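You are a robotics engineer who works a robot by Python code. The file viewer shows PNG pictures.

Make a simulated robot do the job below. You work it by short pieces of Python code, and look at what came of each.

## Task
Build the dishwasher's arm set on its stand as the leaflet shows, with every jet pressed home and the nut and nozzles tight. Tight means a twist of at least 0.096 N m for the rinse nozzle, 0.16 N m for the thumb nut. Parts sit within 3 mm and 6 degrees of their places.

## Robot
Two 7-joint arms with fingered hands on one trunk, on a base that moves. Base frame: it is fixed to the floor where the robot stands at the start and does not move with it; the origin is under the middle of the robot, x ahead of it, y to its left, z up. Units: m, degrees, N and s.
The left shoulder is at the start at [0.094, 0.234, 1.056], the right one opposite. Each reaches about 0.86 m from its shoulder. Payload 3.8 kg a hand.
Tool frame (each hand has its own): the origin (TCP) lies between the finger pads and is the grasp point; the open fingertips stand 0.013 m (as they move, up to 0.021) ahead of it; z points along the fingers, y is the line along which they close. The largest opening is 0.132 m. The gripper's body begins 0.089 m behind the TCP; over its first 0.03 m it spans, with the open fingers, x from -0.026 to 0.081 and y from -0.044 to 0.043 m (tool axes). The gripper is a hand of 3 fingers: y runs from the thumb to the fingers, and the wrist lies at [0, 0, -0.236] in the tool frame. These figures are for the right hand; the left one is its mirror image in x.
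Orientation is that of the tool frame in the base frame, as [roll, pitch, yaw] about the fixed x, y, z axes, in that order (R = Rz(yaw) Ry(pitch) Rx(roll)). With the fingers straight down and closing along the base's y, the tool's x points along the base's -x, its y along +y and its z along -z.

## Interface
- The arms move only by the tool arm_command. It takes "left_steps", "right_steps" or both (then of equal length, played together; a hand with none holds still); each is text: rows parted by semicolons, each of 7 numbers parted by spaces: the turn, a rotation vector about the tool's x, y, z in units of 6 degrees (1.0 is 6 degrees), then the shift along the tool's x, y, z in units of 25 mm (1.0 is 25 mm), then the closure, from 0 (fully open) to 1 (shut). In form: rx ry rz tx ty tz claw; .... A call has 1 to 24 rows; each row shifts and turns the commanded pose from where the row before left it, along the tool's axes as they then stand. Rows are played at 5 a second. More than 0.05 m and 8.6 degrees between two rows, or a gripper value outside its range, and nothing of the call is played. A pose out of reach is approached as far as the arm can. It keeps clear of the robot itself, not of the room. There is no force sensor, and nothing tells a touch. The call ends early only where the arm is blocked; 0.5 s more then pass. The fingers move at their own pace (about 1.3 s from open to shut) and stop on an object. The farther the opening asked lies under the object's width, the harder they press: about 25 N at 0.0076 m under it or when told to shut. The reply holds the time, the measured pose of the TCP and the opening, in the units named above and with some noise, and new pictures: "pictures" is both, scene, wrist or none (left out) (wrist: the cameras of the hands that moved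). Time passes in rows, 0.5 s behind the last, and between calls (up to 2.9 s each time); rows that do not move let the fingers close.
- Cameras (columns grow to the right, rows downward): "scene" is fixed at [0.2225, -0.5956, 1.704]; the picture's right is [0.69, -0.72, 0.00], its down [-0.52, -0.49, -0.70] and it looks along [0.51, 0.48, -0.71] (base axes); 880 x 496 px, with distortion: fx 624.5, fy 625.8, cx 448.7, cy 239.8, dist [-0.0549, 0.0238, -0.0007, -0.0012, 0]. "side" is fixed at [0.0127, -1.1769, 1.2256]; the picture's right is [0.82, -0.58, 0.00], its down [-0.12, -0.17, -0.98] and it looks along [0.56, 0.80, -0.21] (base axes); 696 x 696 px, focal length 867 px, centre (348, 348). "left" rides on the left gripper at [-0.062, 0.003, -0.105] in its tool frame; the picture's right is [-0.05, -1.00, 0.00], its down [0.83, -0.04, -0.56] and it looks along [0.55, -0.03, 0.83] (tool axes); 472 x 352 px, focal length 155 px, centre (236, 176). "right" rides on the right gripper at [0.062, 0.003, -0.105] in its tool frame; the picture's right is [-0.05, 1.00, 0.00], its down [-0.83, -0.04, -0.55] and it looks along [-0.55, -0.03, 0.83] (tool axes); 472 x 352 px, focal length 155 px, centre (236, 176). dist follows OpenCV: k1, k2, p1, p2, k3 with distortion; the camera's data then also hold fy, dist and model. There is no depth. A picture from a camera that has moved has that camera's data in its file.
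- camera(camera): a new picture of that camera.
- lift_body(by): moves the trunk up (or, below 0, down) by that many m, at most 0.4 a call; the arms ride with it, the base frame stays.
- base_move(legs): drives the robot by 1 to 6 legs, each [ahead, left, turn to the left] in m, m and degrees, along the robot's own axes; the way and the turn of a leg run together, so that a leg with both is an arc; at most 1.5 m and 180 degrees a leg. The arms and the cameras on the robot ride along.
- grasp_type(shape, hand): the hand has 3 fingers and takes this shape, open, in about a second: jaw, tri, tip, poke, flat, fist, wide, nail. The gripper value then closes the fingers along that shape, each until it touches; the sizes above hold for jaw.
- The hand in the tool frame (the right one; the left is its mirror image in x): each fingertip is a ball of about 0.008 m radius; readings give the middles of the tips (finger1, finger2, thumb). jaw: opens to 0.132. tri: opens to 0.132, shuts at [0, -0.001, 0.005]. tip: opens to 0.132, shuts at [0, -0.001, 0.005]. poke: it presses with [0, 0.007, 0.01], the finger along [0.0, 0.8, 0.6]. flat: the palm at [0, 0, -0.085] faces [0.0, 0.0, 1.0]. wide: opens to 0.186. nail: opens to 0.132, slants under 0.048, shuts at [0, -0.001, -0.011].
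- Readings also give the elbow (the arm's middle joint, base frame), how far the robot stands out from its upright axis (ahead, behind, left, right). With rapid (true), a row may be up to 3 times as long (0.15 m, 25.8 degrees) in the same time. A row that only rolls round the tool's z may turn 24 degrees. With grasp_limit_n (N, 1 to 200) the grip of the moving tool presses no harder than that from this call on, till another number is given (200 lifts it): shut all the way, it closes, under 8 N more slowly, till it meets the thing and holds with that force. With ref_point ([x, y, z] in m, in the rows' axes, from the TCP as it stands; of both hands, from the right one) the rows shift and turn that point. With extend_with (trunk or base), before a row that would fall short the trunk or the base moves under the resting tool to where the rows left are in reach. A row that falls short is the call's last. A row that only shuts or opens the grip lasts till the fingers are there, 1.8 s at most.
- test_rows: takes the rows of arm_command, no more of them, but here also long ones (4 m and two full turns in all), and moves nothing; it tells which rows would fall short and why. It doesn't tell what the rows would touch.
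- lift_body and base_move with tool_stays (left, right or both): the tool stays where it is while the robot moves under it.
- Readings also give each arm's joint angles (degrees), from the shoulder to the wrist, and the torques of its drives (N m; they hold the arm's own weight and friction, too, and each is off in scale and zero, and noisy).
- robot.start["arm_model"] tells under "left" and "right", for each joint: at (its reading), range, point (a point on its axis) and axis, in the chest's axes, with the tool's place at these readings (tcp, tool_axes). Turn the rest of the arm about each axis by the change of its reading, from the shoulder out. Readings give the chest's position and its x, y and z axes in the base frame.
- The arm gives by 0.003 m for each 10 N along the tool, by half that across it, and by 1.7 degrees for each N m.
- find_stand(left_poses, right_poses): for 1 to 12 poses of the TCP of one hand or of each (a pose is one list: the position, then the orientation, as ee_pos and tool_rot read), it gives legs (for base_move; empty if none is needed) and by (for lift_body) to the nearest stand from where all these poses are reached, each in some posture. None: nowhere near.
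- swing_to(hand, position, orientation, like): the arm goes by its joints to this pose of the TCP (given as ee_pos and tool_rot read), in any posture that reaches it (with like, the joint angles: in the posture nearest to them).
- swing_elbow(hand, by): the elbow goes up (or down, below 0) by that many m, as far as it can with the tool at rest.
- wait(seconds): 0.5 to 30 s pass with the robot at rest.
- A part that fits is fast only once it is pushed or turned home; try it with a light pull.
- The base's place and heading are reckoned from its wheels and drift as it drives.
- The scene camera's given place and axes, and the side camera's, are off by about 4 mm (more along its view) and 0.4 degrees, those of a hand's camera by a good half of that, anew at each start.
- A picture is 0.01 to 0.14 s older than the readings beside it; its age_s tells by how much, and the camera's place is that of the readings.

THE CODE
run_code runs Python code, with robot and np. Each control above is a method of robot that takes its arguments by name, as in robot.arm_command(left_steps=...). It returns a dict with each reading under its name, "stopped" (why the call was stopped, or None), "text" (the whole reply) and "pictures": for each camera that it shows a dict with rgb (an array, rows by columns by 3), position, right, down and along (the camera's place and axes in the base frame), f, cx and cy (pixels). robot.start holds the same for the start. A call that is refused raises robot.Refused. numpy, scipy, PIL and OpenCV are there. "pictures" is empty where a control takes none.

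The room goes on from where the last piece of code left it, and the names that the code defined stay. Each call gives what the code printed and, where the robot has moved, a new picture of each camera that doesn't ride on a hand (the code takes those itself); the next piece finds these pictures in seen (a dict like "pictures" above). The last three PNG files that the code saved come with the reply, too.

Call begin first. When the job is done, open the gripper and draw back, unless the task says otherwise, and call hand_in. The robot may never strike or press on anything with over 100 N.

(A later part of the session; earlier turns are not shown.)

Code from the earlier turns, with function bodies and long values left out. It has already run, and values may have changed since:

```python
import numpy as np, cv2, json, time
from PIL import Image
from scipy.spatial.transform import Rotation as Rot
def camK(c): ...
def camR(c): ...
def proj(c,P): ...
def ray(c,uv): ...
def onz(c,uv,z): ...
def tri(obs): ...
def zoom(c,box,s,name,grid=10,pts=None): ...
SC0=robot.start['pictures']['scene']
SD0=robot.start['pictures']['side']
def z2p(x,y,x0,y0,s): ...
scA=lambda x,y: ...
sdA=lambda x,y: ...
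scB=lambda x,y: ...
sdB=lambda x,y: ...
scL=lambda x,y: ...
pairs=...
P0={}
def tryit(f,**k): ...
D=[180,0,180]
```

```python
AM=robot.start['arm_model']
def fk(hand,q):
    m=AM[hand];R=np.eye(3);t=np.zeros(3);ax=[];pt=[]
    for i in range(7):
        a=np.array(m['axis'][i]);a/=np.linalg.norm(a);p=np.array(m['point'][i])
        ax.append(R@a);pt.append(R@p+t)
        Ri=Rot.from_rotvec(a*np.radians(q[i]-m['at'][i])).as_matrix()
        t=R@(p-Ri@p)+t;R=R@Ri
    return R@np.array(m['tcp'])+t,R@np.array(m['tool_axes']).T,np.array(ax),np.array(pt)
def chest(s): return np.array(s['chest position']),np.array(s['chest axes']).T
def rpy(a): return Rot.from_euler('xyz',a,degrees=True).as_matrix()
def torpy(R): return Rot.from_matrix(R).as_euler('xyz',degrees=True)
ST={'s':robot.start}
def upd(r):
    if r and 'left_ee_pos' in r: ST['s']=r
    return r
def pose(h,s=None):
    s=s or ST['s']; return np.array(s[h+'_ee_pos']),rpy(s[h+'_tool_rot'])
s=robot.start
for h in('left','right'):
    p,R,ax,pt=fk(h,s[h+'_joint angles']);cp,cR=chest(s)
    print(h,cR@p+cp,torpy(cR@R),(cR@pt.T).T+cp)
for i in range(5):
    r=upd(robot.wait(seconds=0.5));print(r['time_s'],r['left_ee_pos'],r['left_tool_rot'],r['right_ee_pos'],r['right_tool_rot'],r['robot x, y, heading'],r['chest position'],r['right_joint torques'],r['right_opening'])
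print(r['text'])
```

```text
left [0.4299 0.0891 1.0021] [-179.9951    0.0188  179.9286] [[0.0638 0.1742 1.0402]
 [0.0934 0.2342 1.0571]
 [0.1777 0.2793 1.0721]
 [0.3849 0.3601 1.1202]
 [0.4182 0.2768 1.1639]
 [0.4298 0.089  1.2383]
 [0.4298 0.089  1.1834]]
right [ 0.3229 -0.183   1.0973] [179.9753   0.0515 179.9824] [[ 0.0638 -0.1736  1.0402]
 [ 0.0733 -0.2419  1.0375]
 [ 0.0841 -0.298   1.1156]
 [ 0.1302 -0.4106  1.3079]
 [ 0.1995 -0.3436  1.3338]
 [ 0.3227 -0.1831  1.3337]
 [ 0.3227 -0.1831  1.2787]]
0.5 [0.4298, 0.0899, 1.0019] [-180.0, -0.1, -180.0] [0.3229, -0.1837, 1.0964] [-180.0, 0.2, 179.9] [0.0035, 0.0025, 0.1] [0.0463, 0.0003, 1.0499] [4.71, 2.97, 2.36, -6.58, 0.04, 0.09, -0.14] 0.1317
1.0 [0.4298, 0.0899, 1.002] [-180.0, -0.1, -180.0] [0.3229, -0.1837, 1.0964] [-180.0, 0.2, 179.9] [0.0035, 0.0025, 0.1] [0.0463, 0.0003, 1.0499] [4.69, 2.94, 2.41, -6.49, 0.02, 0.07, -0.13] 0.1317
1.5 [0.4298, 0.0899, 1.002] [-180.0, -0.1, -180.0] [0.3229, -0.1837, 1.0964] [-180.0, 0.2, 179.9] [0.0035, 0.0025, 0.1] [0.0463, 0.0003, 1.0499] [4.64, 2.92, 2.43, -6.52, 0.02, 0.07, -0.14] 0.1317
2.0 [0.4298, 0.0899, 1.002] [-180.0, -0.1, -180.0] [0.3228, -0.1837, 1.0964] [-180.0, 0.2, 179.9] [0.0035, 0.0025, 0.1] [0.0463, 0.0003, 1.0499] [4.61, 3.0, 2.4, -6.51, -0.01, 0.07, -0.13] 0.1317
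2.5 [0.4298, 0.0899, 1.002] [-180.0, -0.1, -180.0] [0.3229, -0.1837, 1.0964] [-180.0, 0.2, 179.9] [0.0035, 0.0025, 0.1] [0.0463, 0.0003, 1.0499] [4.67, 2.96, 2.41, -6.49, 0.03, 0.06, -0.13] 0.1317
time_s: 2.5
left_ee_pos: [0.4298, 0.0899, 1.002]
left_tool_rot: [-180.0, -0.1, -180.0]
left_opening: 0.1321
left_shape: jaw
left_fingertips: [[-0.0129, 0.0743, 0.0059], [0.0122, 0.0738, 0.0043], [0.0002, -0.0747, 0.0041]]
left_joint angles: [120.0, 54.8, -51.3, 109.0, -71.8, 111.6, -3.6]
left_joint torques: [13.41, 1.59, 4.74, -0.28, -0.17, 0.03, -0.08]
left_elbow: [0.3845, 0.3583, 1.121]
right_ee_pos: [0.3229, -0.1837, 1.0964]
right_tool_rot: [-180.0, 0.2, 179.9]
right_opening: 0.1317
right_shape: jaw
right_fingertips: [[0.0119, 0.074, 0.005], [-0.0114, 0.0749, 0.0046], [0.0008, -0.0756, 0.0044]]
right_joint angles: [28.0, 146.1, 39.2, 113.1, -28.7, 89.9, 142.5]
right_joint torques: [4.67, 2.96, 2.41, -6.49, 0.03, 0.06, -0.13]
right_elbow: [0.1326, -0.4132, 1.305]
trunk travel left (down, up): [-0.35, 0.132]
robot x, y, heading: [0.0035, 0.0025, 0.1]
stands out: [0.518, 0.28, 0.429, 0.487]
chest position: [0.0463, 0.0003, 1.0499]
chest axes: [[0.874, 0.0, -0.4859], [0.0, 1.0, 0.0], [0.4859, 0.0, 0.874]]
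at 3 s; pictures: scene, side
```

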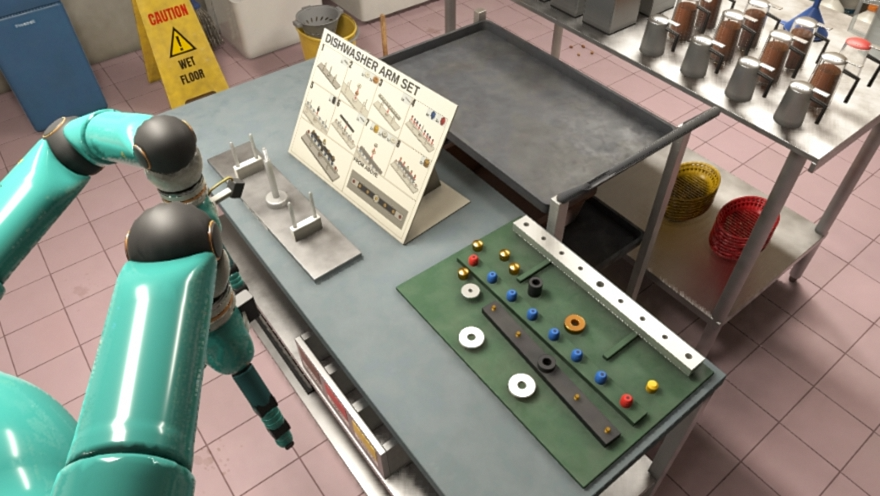

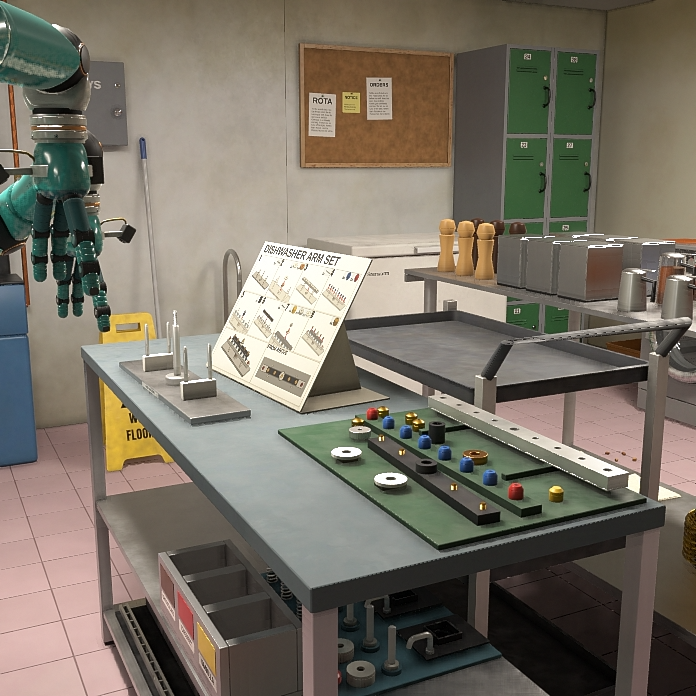

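```python
print('sign',onz(SC0,(172,108),0),onz(SC0,(148,82),0),onz(SD0,(108,472),0),onz(SD0,(175,465),0))
print('blue',onz(SC0,(40,131),0),onz(SC0,(107,108),0),onz(SD0,(37,462),0))
from scipy.optimize import least_squares
def ik(h,p,R,q0,cp=None,cR=None,w=0.002,qpref=None,marg=4):
    if cp is None: cp,cR=chest(ST['s'])
    pc=cR.T@(np.array(p)-cp);Rc=cR.T@R
    lim=np.array(AM[h]['range']);lo=lim[:,0]+marg;hi=lim[:,1]-marg
    qp=np.array(q0 if qpref is None else qpref,float)
    def f(q):
        a,b,_,_=fk(h,q)
        return np.r_[(a-pc)*10,Rot.from_matrix(b@Rc.T).as_rotvec()*3,w*np.radians(q-qp)]
    r=least_squares(f,np.clip(np.array(q0,float),lo+.01,hi-.01),bounds=(lo,hi),x_scale=30,max_nfev=60)
    e=f(r.x);return r.x,np.linalg.norm(e[:3])/10,np.degrees(np.linalg.norm(e[3:6])/3)
def Rdown(yaw):  # yaw = direction (deg) of tool x (right camera's side) in the base frame
    return rpy([180,0,yaw])
GR={'left':0.0,'right':0.0}
def rows_for(p,R,wps,step=0.03,ang=7.0):
    # wps: list of (p,R,grip[,nrows])
    rows=[]
    for w in wps:
        p1,R1,g=np.array(w[0],float),w[1],w[2]
        rv=Rot.from_matrix(R.T@R1).as_rotvec()
        a=np.degrees(np.linalg.norm(rv))
        n=w[3] if len(w)>3 else max(1,int(np.ceil(max(np.linalg.norm(p1-p)/step,a/ang)-1e-9)))
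        d=(p1-p)/n;dR=Rot.from_rotvec(rv/n).as_matrix()
        for i in range(n):
            rows.append(list(np.degrees(rv/n)/6)+list(R.T@d/0.025)+[g]);R=R@dR
        p=p1
    return rows
def fmt(rows): return '; '.join(' '.join('%.5f'%x for x in r) for r in rows)
def play(h,rows,**kw):
    r=None
    for i in range(0,len(rows),24):
        r=upd(robot.arm_command(**{h+'_steps':fmt(rows[i:i+24])},**kw))
        GR[h]=rows[i:i+24][-1][6]
        if r['stopped']: print('STOPPED',r['stopped']);break
    return r
def show(h='right'):
    s=ST['s'];print(h,s[h+'_ee_pos'],s[h+'_tool_rot'],'open',s[h+'_opening'],'q',s[h+'_joint angles'],'elb',s[h+'_elbow'])
def goto(h,p=None,R=None,g=None,step=0.03,ang=7.0,**kw):
    p0,R0=pose(h)
    p=p0 if p is None else np.array(p,float);R=R0 if R is None else R;g=GR[h] if g is None else g
    return play(h,rows_for(p0,R0,[(p,R,g)],step,ang),**kw)
def snap(c):
    return robot.camera(camera=c)['pictures'][c]
cp,cR=chest(ST['s'])
for tgt in [(0.5,-0.2,0.82),(0.6,-0.2,0.82),(0.55,-0.05,0.82),(0.45,-0.3,0.95),(0.5,-0.45,0.82)]:
    for yaw in (0,90,180,-90):
        q,e,ea=ik('right',tgt,Rdown(yaw),[80,55,-40,80,-50,80,0],w=0.02)
        _,_,_,pt=fk('right',q)
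        print(tgt,yaw,q.round(0),round(e,4),round(ea,1),(cR@pt[3]+cp).round(2))
```

```text
sign [1.1464 2.1523 0.    ] [1.1799 2.4634 0.    ] [1.1305 2.0797 0.    ] [1.3851 2.0004 0.    ]
blue [0.6174 2.4412 0.    ] [0.9248 2.3905 0.    ] [0.9315 2.3653 0.    ]
(0.5, -0.2, 0.82) 0 [ 93.  67. -54. 109. -93.  97. -28.] 0.0 0.0 [ 0.34 -0.45  1.02]
(0.5, -0.2, 0.82) 90 [  94.   67.  -55.  109.  -93.   96. -118.] 0.0 0.0 [ 0.34 -0.45  1.03]
(0.5, -0.2, 0.82) 180 [ 91.  66. -51. 109. -95.  99. 152.] 0.0 0.0 [ 0.34 -0.45  1.01]
(0.5, -0.2, 0.82) -90 [ 92.  66. -53. 109. -94.  98.  62.] 0.0 0.0 [ 0.34 -0.45  1.02]
(0.6, -0.2, 0.82) 0 [102.  58. -62.  82. -94.  94. -44.] 0.0 0.0 [ 0.37 -0.39  1.04]
(0.6, -0.2, 0.82) 90 [ 103.   58.  -63.   82.  -93.   94. -134.] 0.0 0.0 [ 0.37 -0.4   1.04]
(0.6, -0.2, 0.82) 180 [100.  56. -58.  81. -97.  97. 136.] 0.0 0.0 [ 0.37 -0.39  1.02]
(0.6, -0.2, 0.82) -90 [102.  57. -60.  81. -95.  95.  46.] 0.0 0.0 [ 0.37 -0.39  1.03]
(0.55, -0.05, 0.82) 0 [108.  43. -66.  86. -94.  95. -23.] 0.0 0.0 [ 0.41 -0.31  1.03]
(0.55, -0.05, 0.82) 90 [ 109.   43.  -68.   86.  -93.   94. -113.] 0.0 0.0 [ 0.41 -0.31  1.04]
(0.55, -0.05, 0.82) 180 [105.  41. -60.  86. -98.  99. 157.] 0.0 0.0 [ 0.41 -0.31  1.01]
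(0.55, -0.05, 0.82) -90 [107.  42. -64.  86. -96.  96.  67.] 0.0 0.0 [ 0.41 -0.31  1.03]
(0.45, -0.3, 0.95) 0 [ 92.  86. -35. 114. -76. 109. -36.] 0.0 0.0 [ 0.26 -0.51  1.08]
(0.45, -0.3, 0.95) 90 [  89.   84.  -32.  113.  -77.  111. -126.] 0.0 0.0 [ 0.27 -0.51  1.07]
(0.45, -0.3, 0.95) 180 [ 99.  89. -46. 114. -74. 105. 143.] 0.0 0.0 [ 0.25 -0.51  1.1 ]
(0.45, -0.3, 0.95) -90 [ 95.  88. -41. 114. -75. 107.  53.] 0.0 0.0 [ 0.26 -0.51  1.09]
(0.5, -0.45, 0.82) 0 [ 74.  94. -45.  95. -85.  87. -68.] 0.0 0.0 [ 0.21 -0.54  1.07]
(0.5, -0.45, 0.82) 90 [  73.   94.  -44.   95.  -85.   87. -158.] 0.0 0.0 [ 0.21 -0.54  1.07]
(0.5, -0.45, 0.82) 180 [ 76.  94. -48.  95. -84.  86. 112.] 0.0 0.0 [ 0.21 -0.53  1.07]
(0.5, -0.45, 0.82) -90 [ 75.  94. -46.  95. -85.  86.  22.] 0.0 0.0 [ 0.21 -0.54  1.07]
at 3 s; pictures: none, as the robot has not moved
```

```python
R0c=snap('right');L0c=snap('left')
print('toe',onz(R0c,(247,39),0.02),onz(R0c,(283,37),0.02),onz(L0c,(233,137),0.02),onz(L0c,(260,138),0.02))
print('knee',tri([(R0c,(255,33)),(L0c,(271,158))]),tri([(R0c,(316,30)),(L0c,(230,157))]))
p0,R0=pose('left')
rows=rows_for(p0,R0,[((0.36,0.25,1.02),R0,0),((0.25,0.42,1.02),R0,0)])
print(robot.test_rows(left_steps=fmt(rows))['text'])
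r=play('left',rows);show('left');print(r['stands out'],r['chest position'])
a=zoom(R0c,(200,0,360,60),6,None);b=zoom(L0c,(180,120,340,260),6,None)
Image.fromarray(np.vstack([a,b])).save('a.png')
```

```text
toe [ 0.1053 -0.1061  0.02  ] [0.1077 0.1    0.02  ] [0.1041 0.0933 0.02  ] [ 0.1069 -0.1021  0.02  ]
knee (array([ 0.1422, -0.1008,  0.4074]), [0.0023, 0.0023]) (array([0.156 , 0.1077, 0.453 ]), [0.007, 0.007])
every row is in reach
left fingertips at the last pose, as now bent (base frame): [[0.263, 0.493, 1.014], [0.239, 0.493, 1.014], [0.251, 0.344, 1.015]]
left [0.2493, 0.4188, 1.0186] [-179.9, 0.0, -180.0] open 0.1321 q [118.6, 138.2, -58.9, 130.7, -53.6, 107.2, -62.4] elb [-0.0087, 0.5247, 1.1511]
[0.374, 0.28, 0.604, 0.487] [0.0473, -0.0006, 1.0507]
at 6 s; pictures: scene, side, a.png
```

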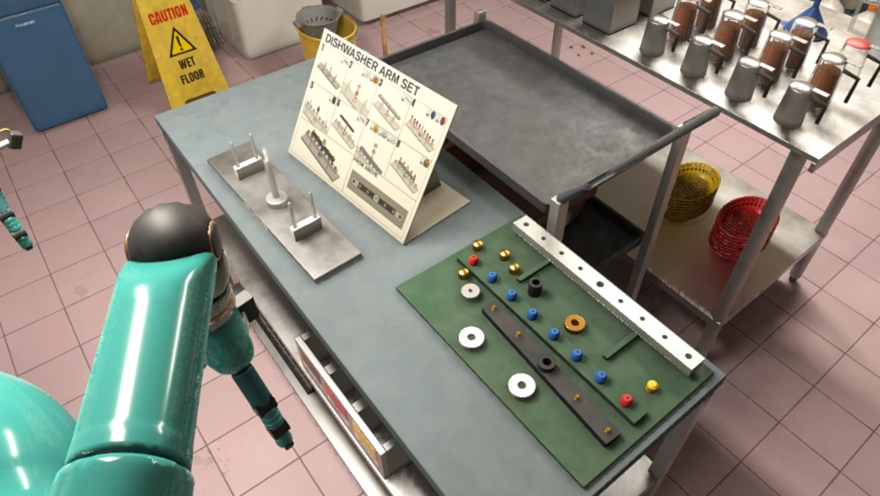

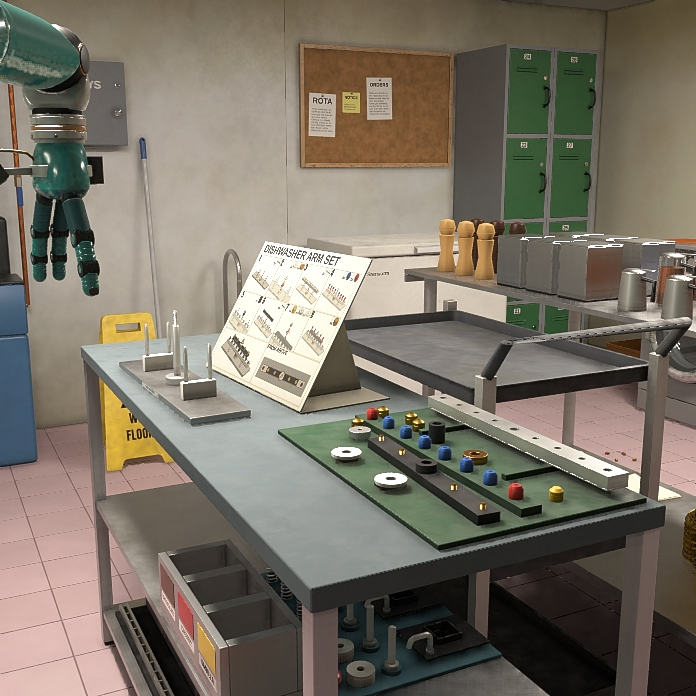

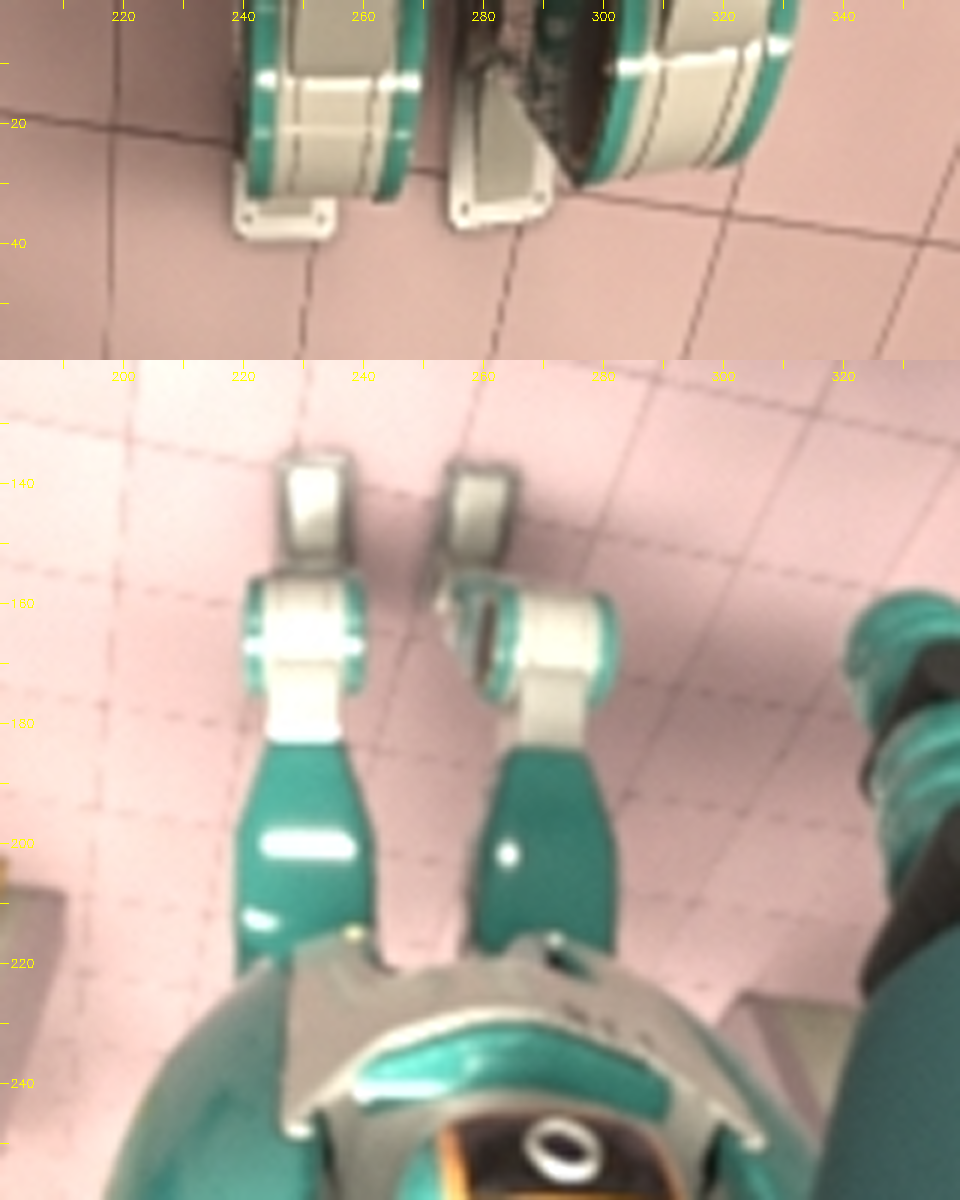

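```python
r=upd(robot.lift_body(by=0.07));print(r['text'])
```

```text
time_s: 7.0
left_ee_pos: [0.2513, 0.4189, 1.0885]
left_tool_rot: [-179.8, -0.2, 179.9]
left_opening: 0.1321
left_shape: jaw
left_fingertips: [[-0.0129, 0.0743, 0.0059], [0.0122, 0.0738, 0.0043], [0.0002, -0.0747, 0.0041]]
left_joint angles: [86.7, 139.6, -47.2, 127.9, -50.6, 94.5, -69.9]
left_joint torques: [0.31, 2.58, 3.69, -2.66, -0.14, 0.05, -0.15]
left_elbow: [-0.0322, 0.5036, 1.284]
right_ee_pos: [0.3237, -0.1849, 1.1639]
right_tool_rot: [-180.0, -0.1, 179.9]
right_opening: 0.1317
right_shape: jaw
right_fingertips: [[0.0119, 0.074, 0.005], [-0.0114, 0.0749, 0.0046], [0.0008, -0.0756, 0.0044]]
right_joint angles: [13.3, 146.8, 42.6, 110.5, -30.4, 88.3, 140.2]
right_joint torques: [5.9, 2.21, 2.73, -6.68, 0.17, 0.15, -0.08]
right_elbow: [0.1188, -0.4035, 1.3851]
trunk travel left (down, up): [-0.42, 0.062]
robot x, y, heading: [0.0036, 0.0025, 0.1]
stands out: [0.376, 0.28, 0.577, 0.479]
chest position: [0.0264, 0.0004, 1.1221]
chest axes: [[0.9337, 0.0, -0.3581], [0.0, 1.0, -0.0001], [0.3581, 0.0, 0.9337]]
at 7 s; pictures: scene, side
```

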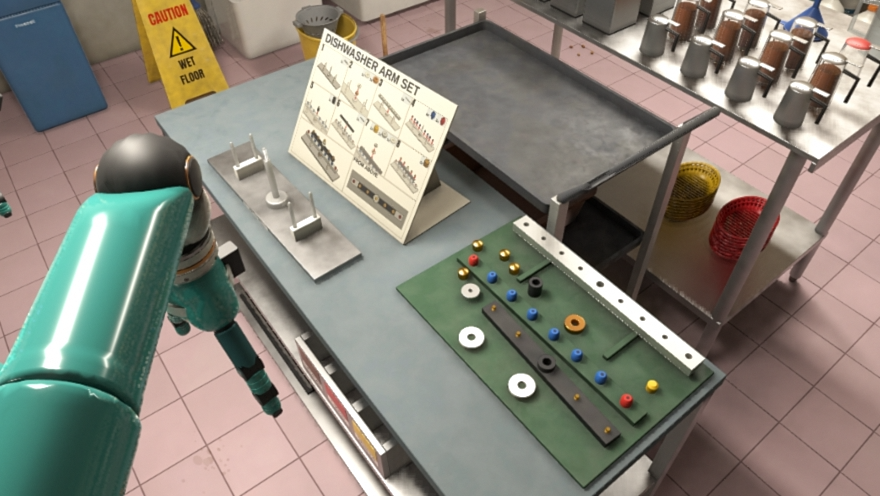

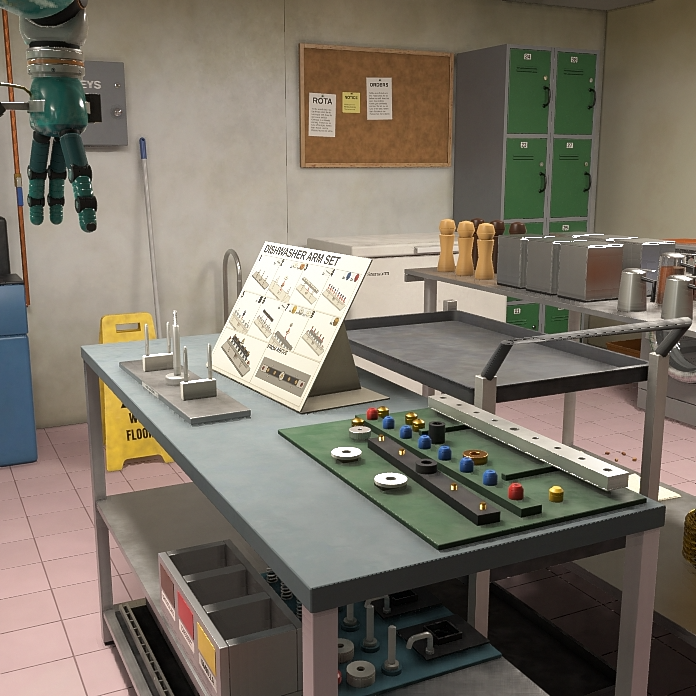

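```python
def swing(h,p,R,like=None):
    kw={} if like is None else {'like':[float(x) for x in like]}
    return upd(tryit(robot.swing_to,hand=h,position=[float(x) for x in p],orientation=[float(x) for x in torpy(R)],**kw))
q,e,ea=ik('right',(0.42,-0.25,1.03),Rdown(180),[90,75,-55,105,-80,100,140],w=0.02);print(q,e,ea)
r=swing('right',(0.42,-0.25,1.03),Rdown(180),q);show()
TA=np.radians(-8.75);UU=np.array([np.cos(TA),np.sin(TA),0]);VV=np.array([-np.sin(TA),np.cos(TA),0]);ZZ=np.array([0,0,1.])
def T2B(u,v,z=0): return u*UU+v*VV+z*ZZ
def B2T(p): return np.array([p@UU,p@VV,p[2]])
def leg_to(x,y,hd):
    x0,y0,h0=ST['s']['robot x, y, heading'];a=np.radians(h0)
    d=np.array([x-x0,y-y0]);return [float(d[0]*np.cos(a)+d[1]*np.sin(a)),float(-d[0]*np.sin(a)+d[1]*np.cos(a)),float(hd-h0)]
t=T2B(0.08,0.5)
l=leg_to(t[0],t[1],20);print(l)
r=upd(robot.base_move(legs=[[l[0],l[1],0],[0,0,l[2]]]));print(r['text'])
```

```text
[ 97.5943  81.1372 -49.6617 117.0343 -72.8169 104.1669 152.4919] 6.949169584758652e-06 0.0007743935489393453
right [0.4208, -0.2517, 1.0313] [-179.9, 0.2, -180.0] open 0.1317 q [97.6, 81.0, -49.0, 116.9, -72.8, 104.6, 152.6] elb [0.2646, -0.4935, 1.1838]
[0.15246728693399925, 0.4792455087903959, 19.9]
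time_s: 16.4
left_ee_pos: [0.2458, 0.951, 1.0905]
left_tool_rot: [-179.9, 0.0, -160.4]
left_opening: 0.1321
left_shape: jaw
left_fingertips: [[-0.0129, 0.0743, 0.0059], [0.0122, 0.0738, 0.0043], [0.0002, -0.0747, 0.0041]]
left_joint angles: [86.6, 140.1, -46.7, 127.8, -50.2, 94.5, -70.3]
left_joint torques: [-0.45, 1.75, 3.81, -2.66, -0.23, 0.08, -0.05]
left_elbow: [-0.0533, 0.9317, 1.2832]
right_ee_pos: [0.6316, 0.3797, 1.0298]
right_tool_rot: [-180.0, 0.2, -160.2]
right_opening: 0.1317
right_shape: jaw
right_fingertips: [[0.0119, 0.074, 0.005], [-0.0114, 0.0749, 0.0046], [0.0008, -0.0756, 0.0044]]
right_joint angles: [97.5, 81.0, -49.0, 116.9, -72.8, 104.6, 152.6]
right_joint torques: [10.58, 3.81, 4.59, -1.94, 0.04, -0.01, -0.18]
right_elbow: [0.565, 0.1016, 1.1841]
trunk travel left (down, up): [-0.418, 0.063]
robot x, y, heading: [0.1526, 0.4757, 19.9]
stands out: [0.469, 0.28, 0.575, 0.559]
chest position: [0.1763, 0.4822, 1.1211]
chest axes: [[0.8774, 0.3163, -0.3607], [-0.3391, 0.9408, 0.0001], [0.3393, 0.1222, 0.9327]]
at 16 s; pictures: scene, side
```

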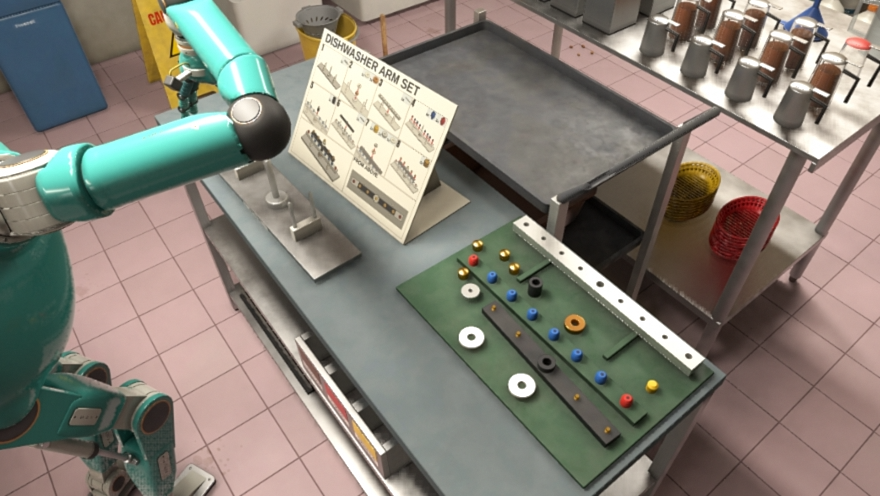

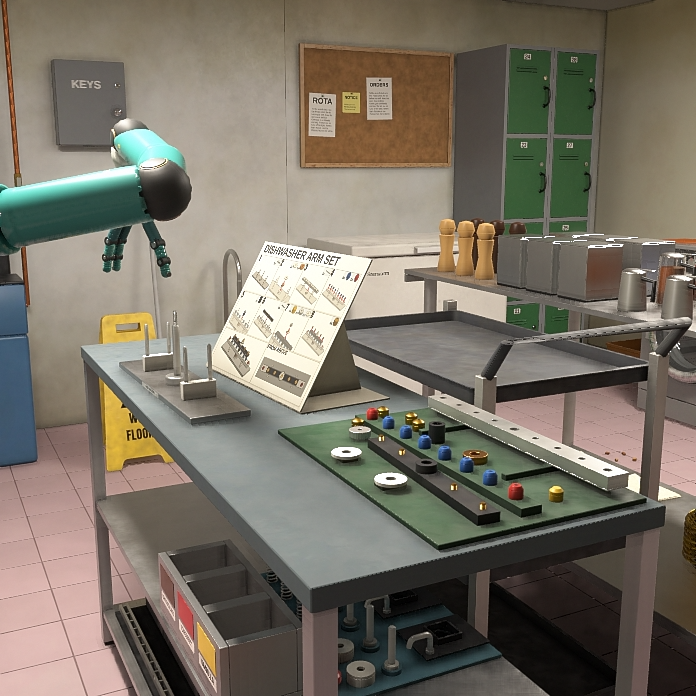

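```python
c=snap('right')
ks=[k for k in P0 if k[0]=='p' or k[:2] in('sp','lf')]
zoom(c,(0,0,472,352),3,'a.png',grid=20,pts=proj(c,[P0[k] for k in ks]))
# leaflet frame
LO=P0['lf_tl'];LX=P0['lf_tr']-P0['lf_tl'];LW=np.linalg.norm(LX);LX/=LW
LY=P0['lf_br']-P0['lf_tr'];LY-=LX*(LY@LX);LH=np.linalg.norm(LY);LY/=LH;LN=np.cross(LY,LX);print(LW,LH,LX,LY,LN)
def Rtilt(yawfwd,tilt):
    # tool z leans 'tilt' degrees toward heading yawfwd, camera on the trailing side
    return Rot.from_euler('z',yawfwd,degrees=True).as_matrix()@Rot.from_euler('y',-tilt,degrees=True).as_matrix()@Rdown(180)
Rl=Rtilt(-2.6,25);print(Rl)
def lfp(a,b,d): return LO+LX*a+LY*b+LN*d
for a in(0.06,0.16,0.26,0.36):
    p=lfp(a,0.075,0.06);q,e,ea=ik('right',p,Rl,ST['s']['right_joint angles']);print(p,q.round(),e,ea)
```

```text
0.42001301702337623 0.3020308248433454 [-0.0456 -0.999  -0.003 ] [-0.5038  0.0256 -0.8634] [-0.8626  0.0378  0.5044]
[[-0.9054  0.0454  0.4222]
 [ 0.0411  0.999  -0.0192]
 [-0.4226  0.     -0.9063]]
[0.8765 0.4405 1.0179] [ 108.   63.  -68.   79. -105.   88.  153.] 9.287386154564845e-07 0.00013907296771078372
[0.8719 0.3406 1.0176] [  97.   76.  -58.   87. -105.   88.  146.] 1.7595774096043404e-07 1.481282820600103e-05
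[0.8674 0.2407 1.0173] [ 90.  89. -54.  90. -99.  82. 136.] 1.284125921385356e-07 9.07069901714331e-06
[0.8628 0.1408 1.017 ] [ 84. 100. -56.  86. -91.  74. 123.] 3.6788945097447383e-07 7.260313651748567e-05
at 16 s; pictures: a.png
```

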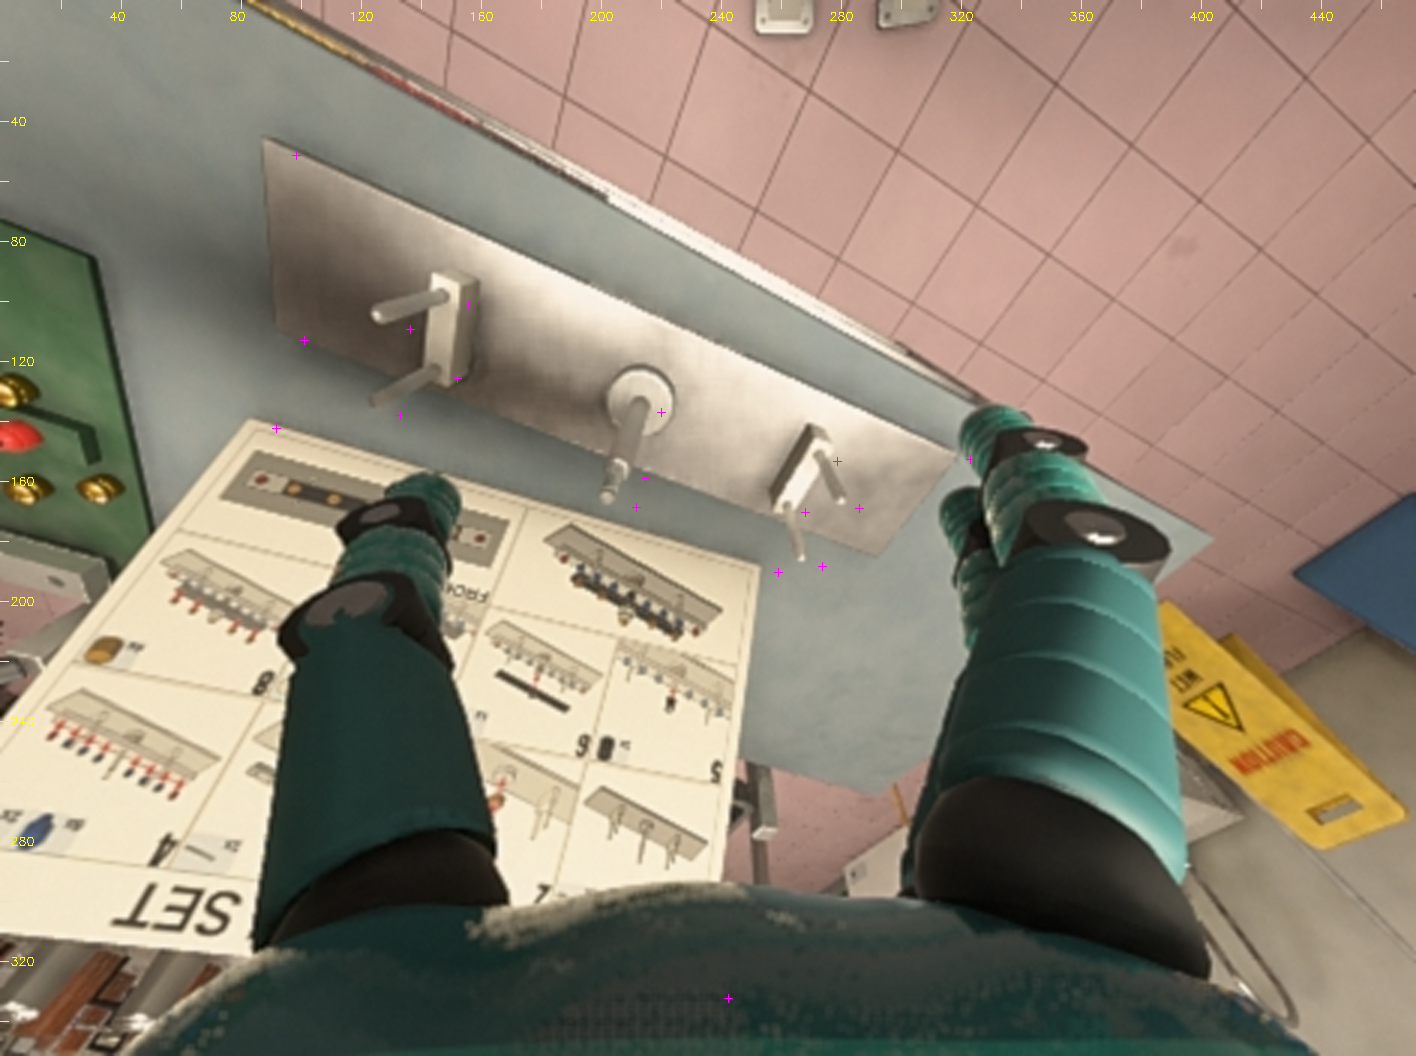

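```python
def Tw(x):  # world -> odom, rotation about (0.75,0.1)
    R=Rot.from_euler('z',x[3],degrees=True).as_matrix();c0=np.array([0.75,0.1,0])
    return R,c0-R@c0+np.array(x[:3])
ob={'pl_nr':(263,138),'pl_fr':(275,330),'p3':(377,314),'p4':(374,403),'p3b':(444,296),'p4b':(434,372),'spin_top':(607,497),'p1':(841,498),'p2':(801,557),'pl_nl':(955,455),'lf_br':(248,420),'lf_bl':(759,567)}
def f(x):
    R,t=Tw(x);return (proj(c,[R@P0[k]+t for k in ob])-np.array([z2p(*v,0,0,3) for v in ob.values()])).ravel()
s=least_squares(f,np.zeros(4));print(s.x,s.fun.round(1))
WR,Wt=Tw(s.x)
def W2O(p): return (WR@np.array(p).T).T+Wt
def rectify(c,sc=3500,T=None):
    a,b=np.meshgrid(np.arange(int(LW*sc))/sc,np.arange(int(LH*sc))/sc)
    Pw=LO+a[...,None]*LX+b[...,None]*LY
    X=(W2O(Pw.reshape(-1,3))-c['position'])@camR(c).T
    u=(X[:,0]/X[:,2]*c['f']+c['cx']).reshape(a.shape).astype('f4');v=(X[:,1]/X[:,2]*c['f']+c['cy']).reshape(a.shape).astype('f4')
    return cv2.remap(c['rgb'],u,v,cv2.INTER_LANCZOS4)
LF=[]
goto('right',W2O(lfp(0.11,0.075,0.12)),Rl);show()
goto('right',W2O(lfp(0.11,0.075,0.06)),Rl);show();c=snap('right');LF.append(c)
Image.fromarray(rectify(c)).save('a.png')
zoom(c,(0,0,472,352),3,'b.png',grid=20)
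```

```text
[-0.0032 -0.015   0.0007 -0.2761] [ 0.9  0.3  1.1 -0.2 -0.3  0.2 -1.7  0.1 -0.7 -0.9 -0.4 -1.4 -0.1 -0.1 -0.9  1.   0.3  1.   0.2 -0.2  1.5 -0.2  1.5  0.3]
right [0.8219, 0.3783, 1.048] [-179.8, 24.8, 177.2] open 0.1317 q [103.2, 75.8, -58.1, 96.6, -102.3, 95.1, 155.6] elb [0.5852, 0.1354, 1.1824]
right [0.8703, 0.3746, 1.0186] [179.9, 24.9, 177.7] open 0.1317 q [100.6, 71.9, -59.5, 86.1, -105.8, 89.2, 148.4] elb [0.5949, 0.1456, 1.1661]
at 19 s; pictures: scene, side, a.png, b.png
```

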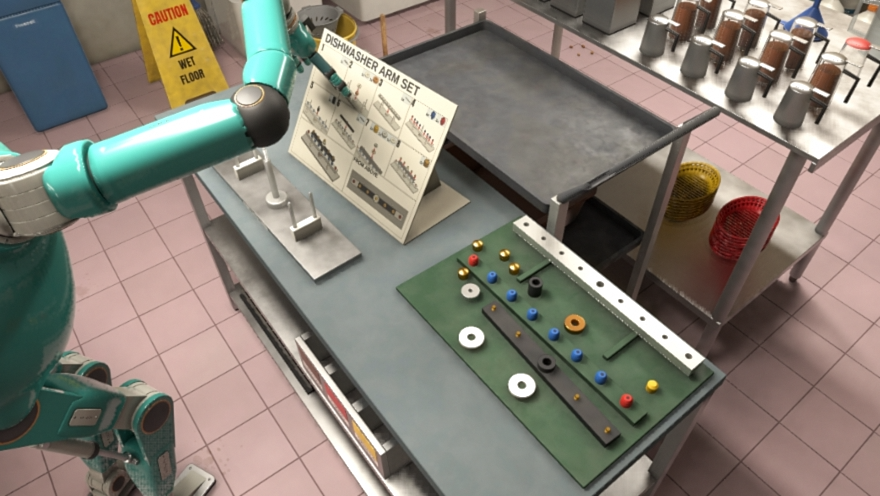

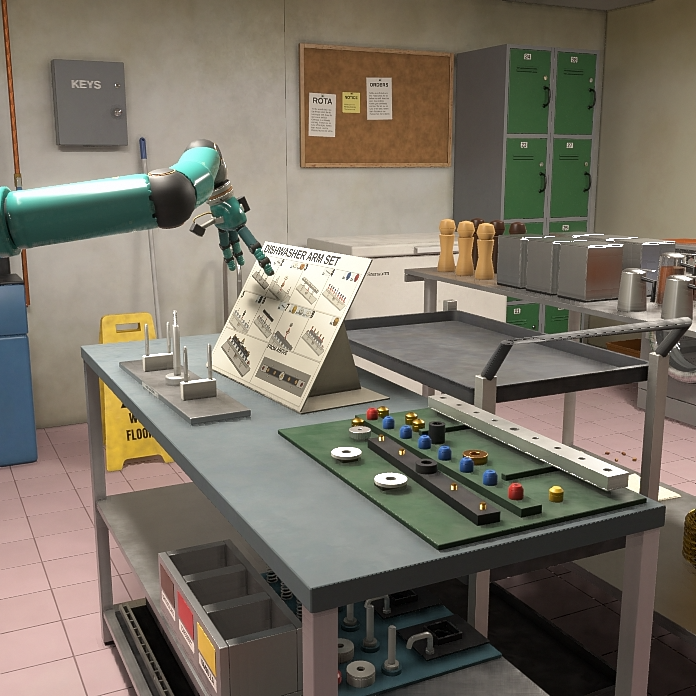

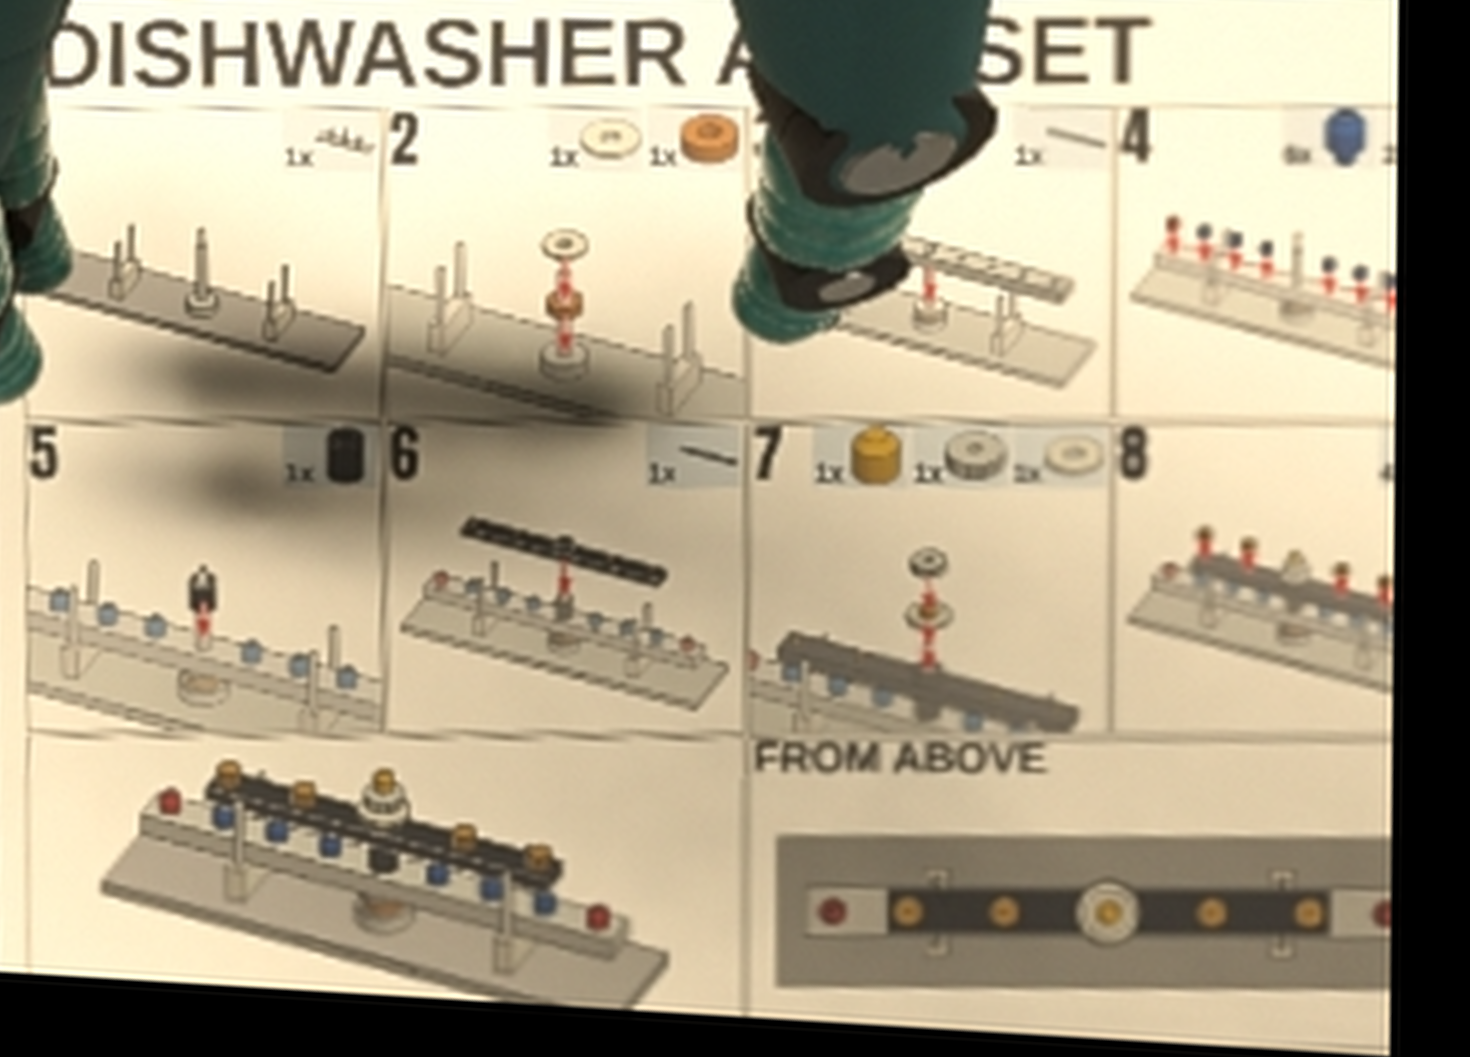

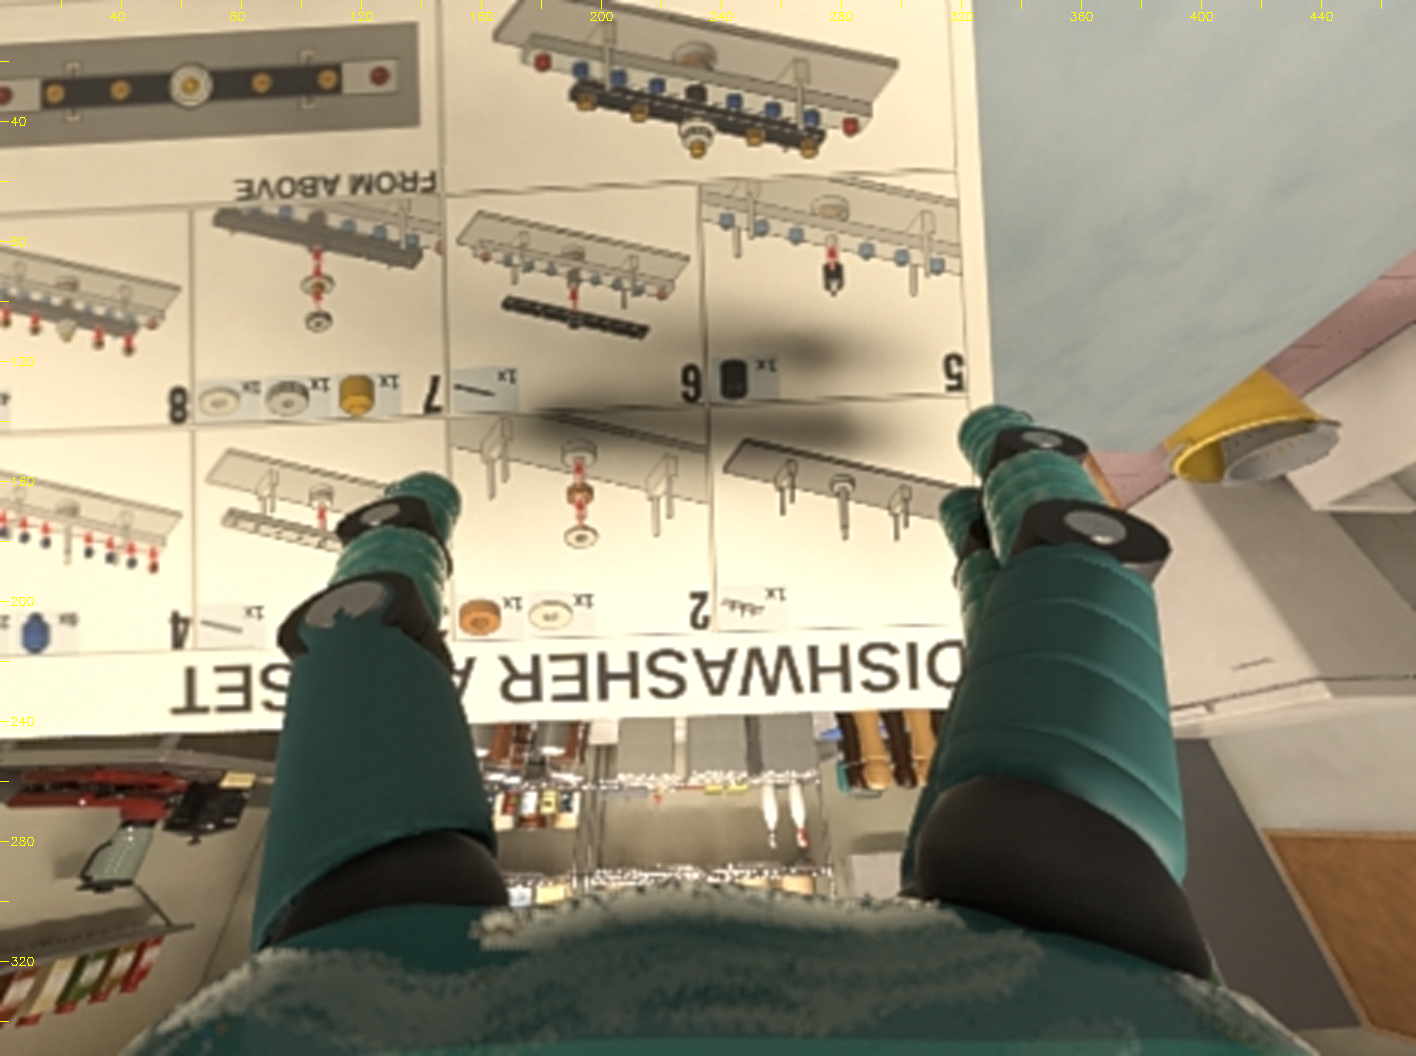

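```python
goto('right',W2O(lfp(0.29,0.075,0.04)),Rl);show();c=snap('right');LF.append(c)
Image.fromarray(rectify(c,5000)[:1100,900:]).save('a.png')
goto('right',W2O(lfp(0.25,0.125,0.04)),Rl);c=snap('right');LF.append(c)
Image.fromarray(rectify(c,5000)[500:,900:]).save('b.png')
goto('right',W2O(lfp(0.11,0.135,0.04)),Rl);c=snap('right');LF.append(c)
Image.fromarray(rectify(c,6000)[700:,:1400]).save('c.png')
goto('right',W2O(lfp(0.11,0.075,0.14)),Rl)
```

```text
right [0.8806, 0.194, 1.0087] [179.7, 24.9, 177.2] open 0.1317 q [87.5, 92.2, -56.2, 84.7, -96.6, 77.3, 129.2] elb [0.5268, 0.0502, 1.1809]
at 25 s; pictures: scene, side, a.png, b.png, c.png
```

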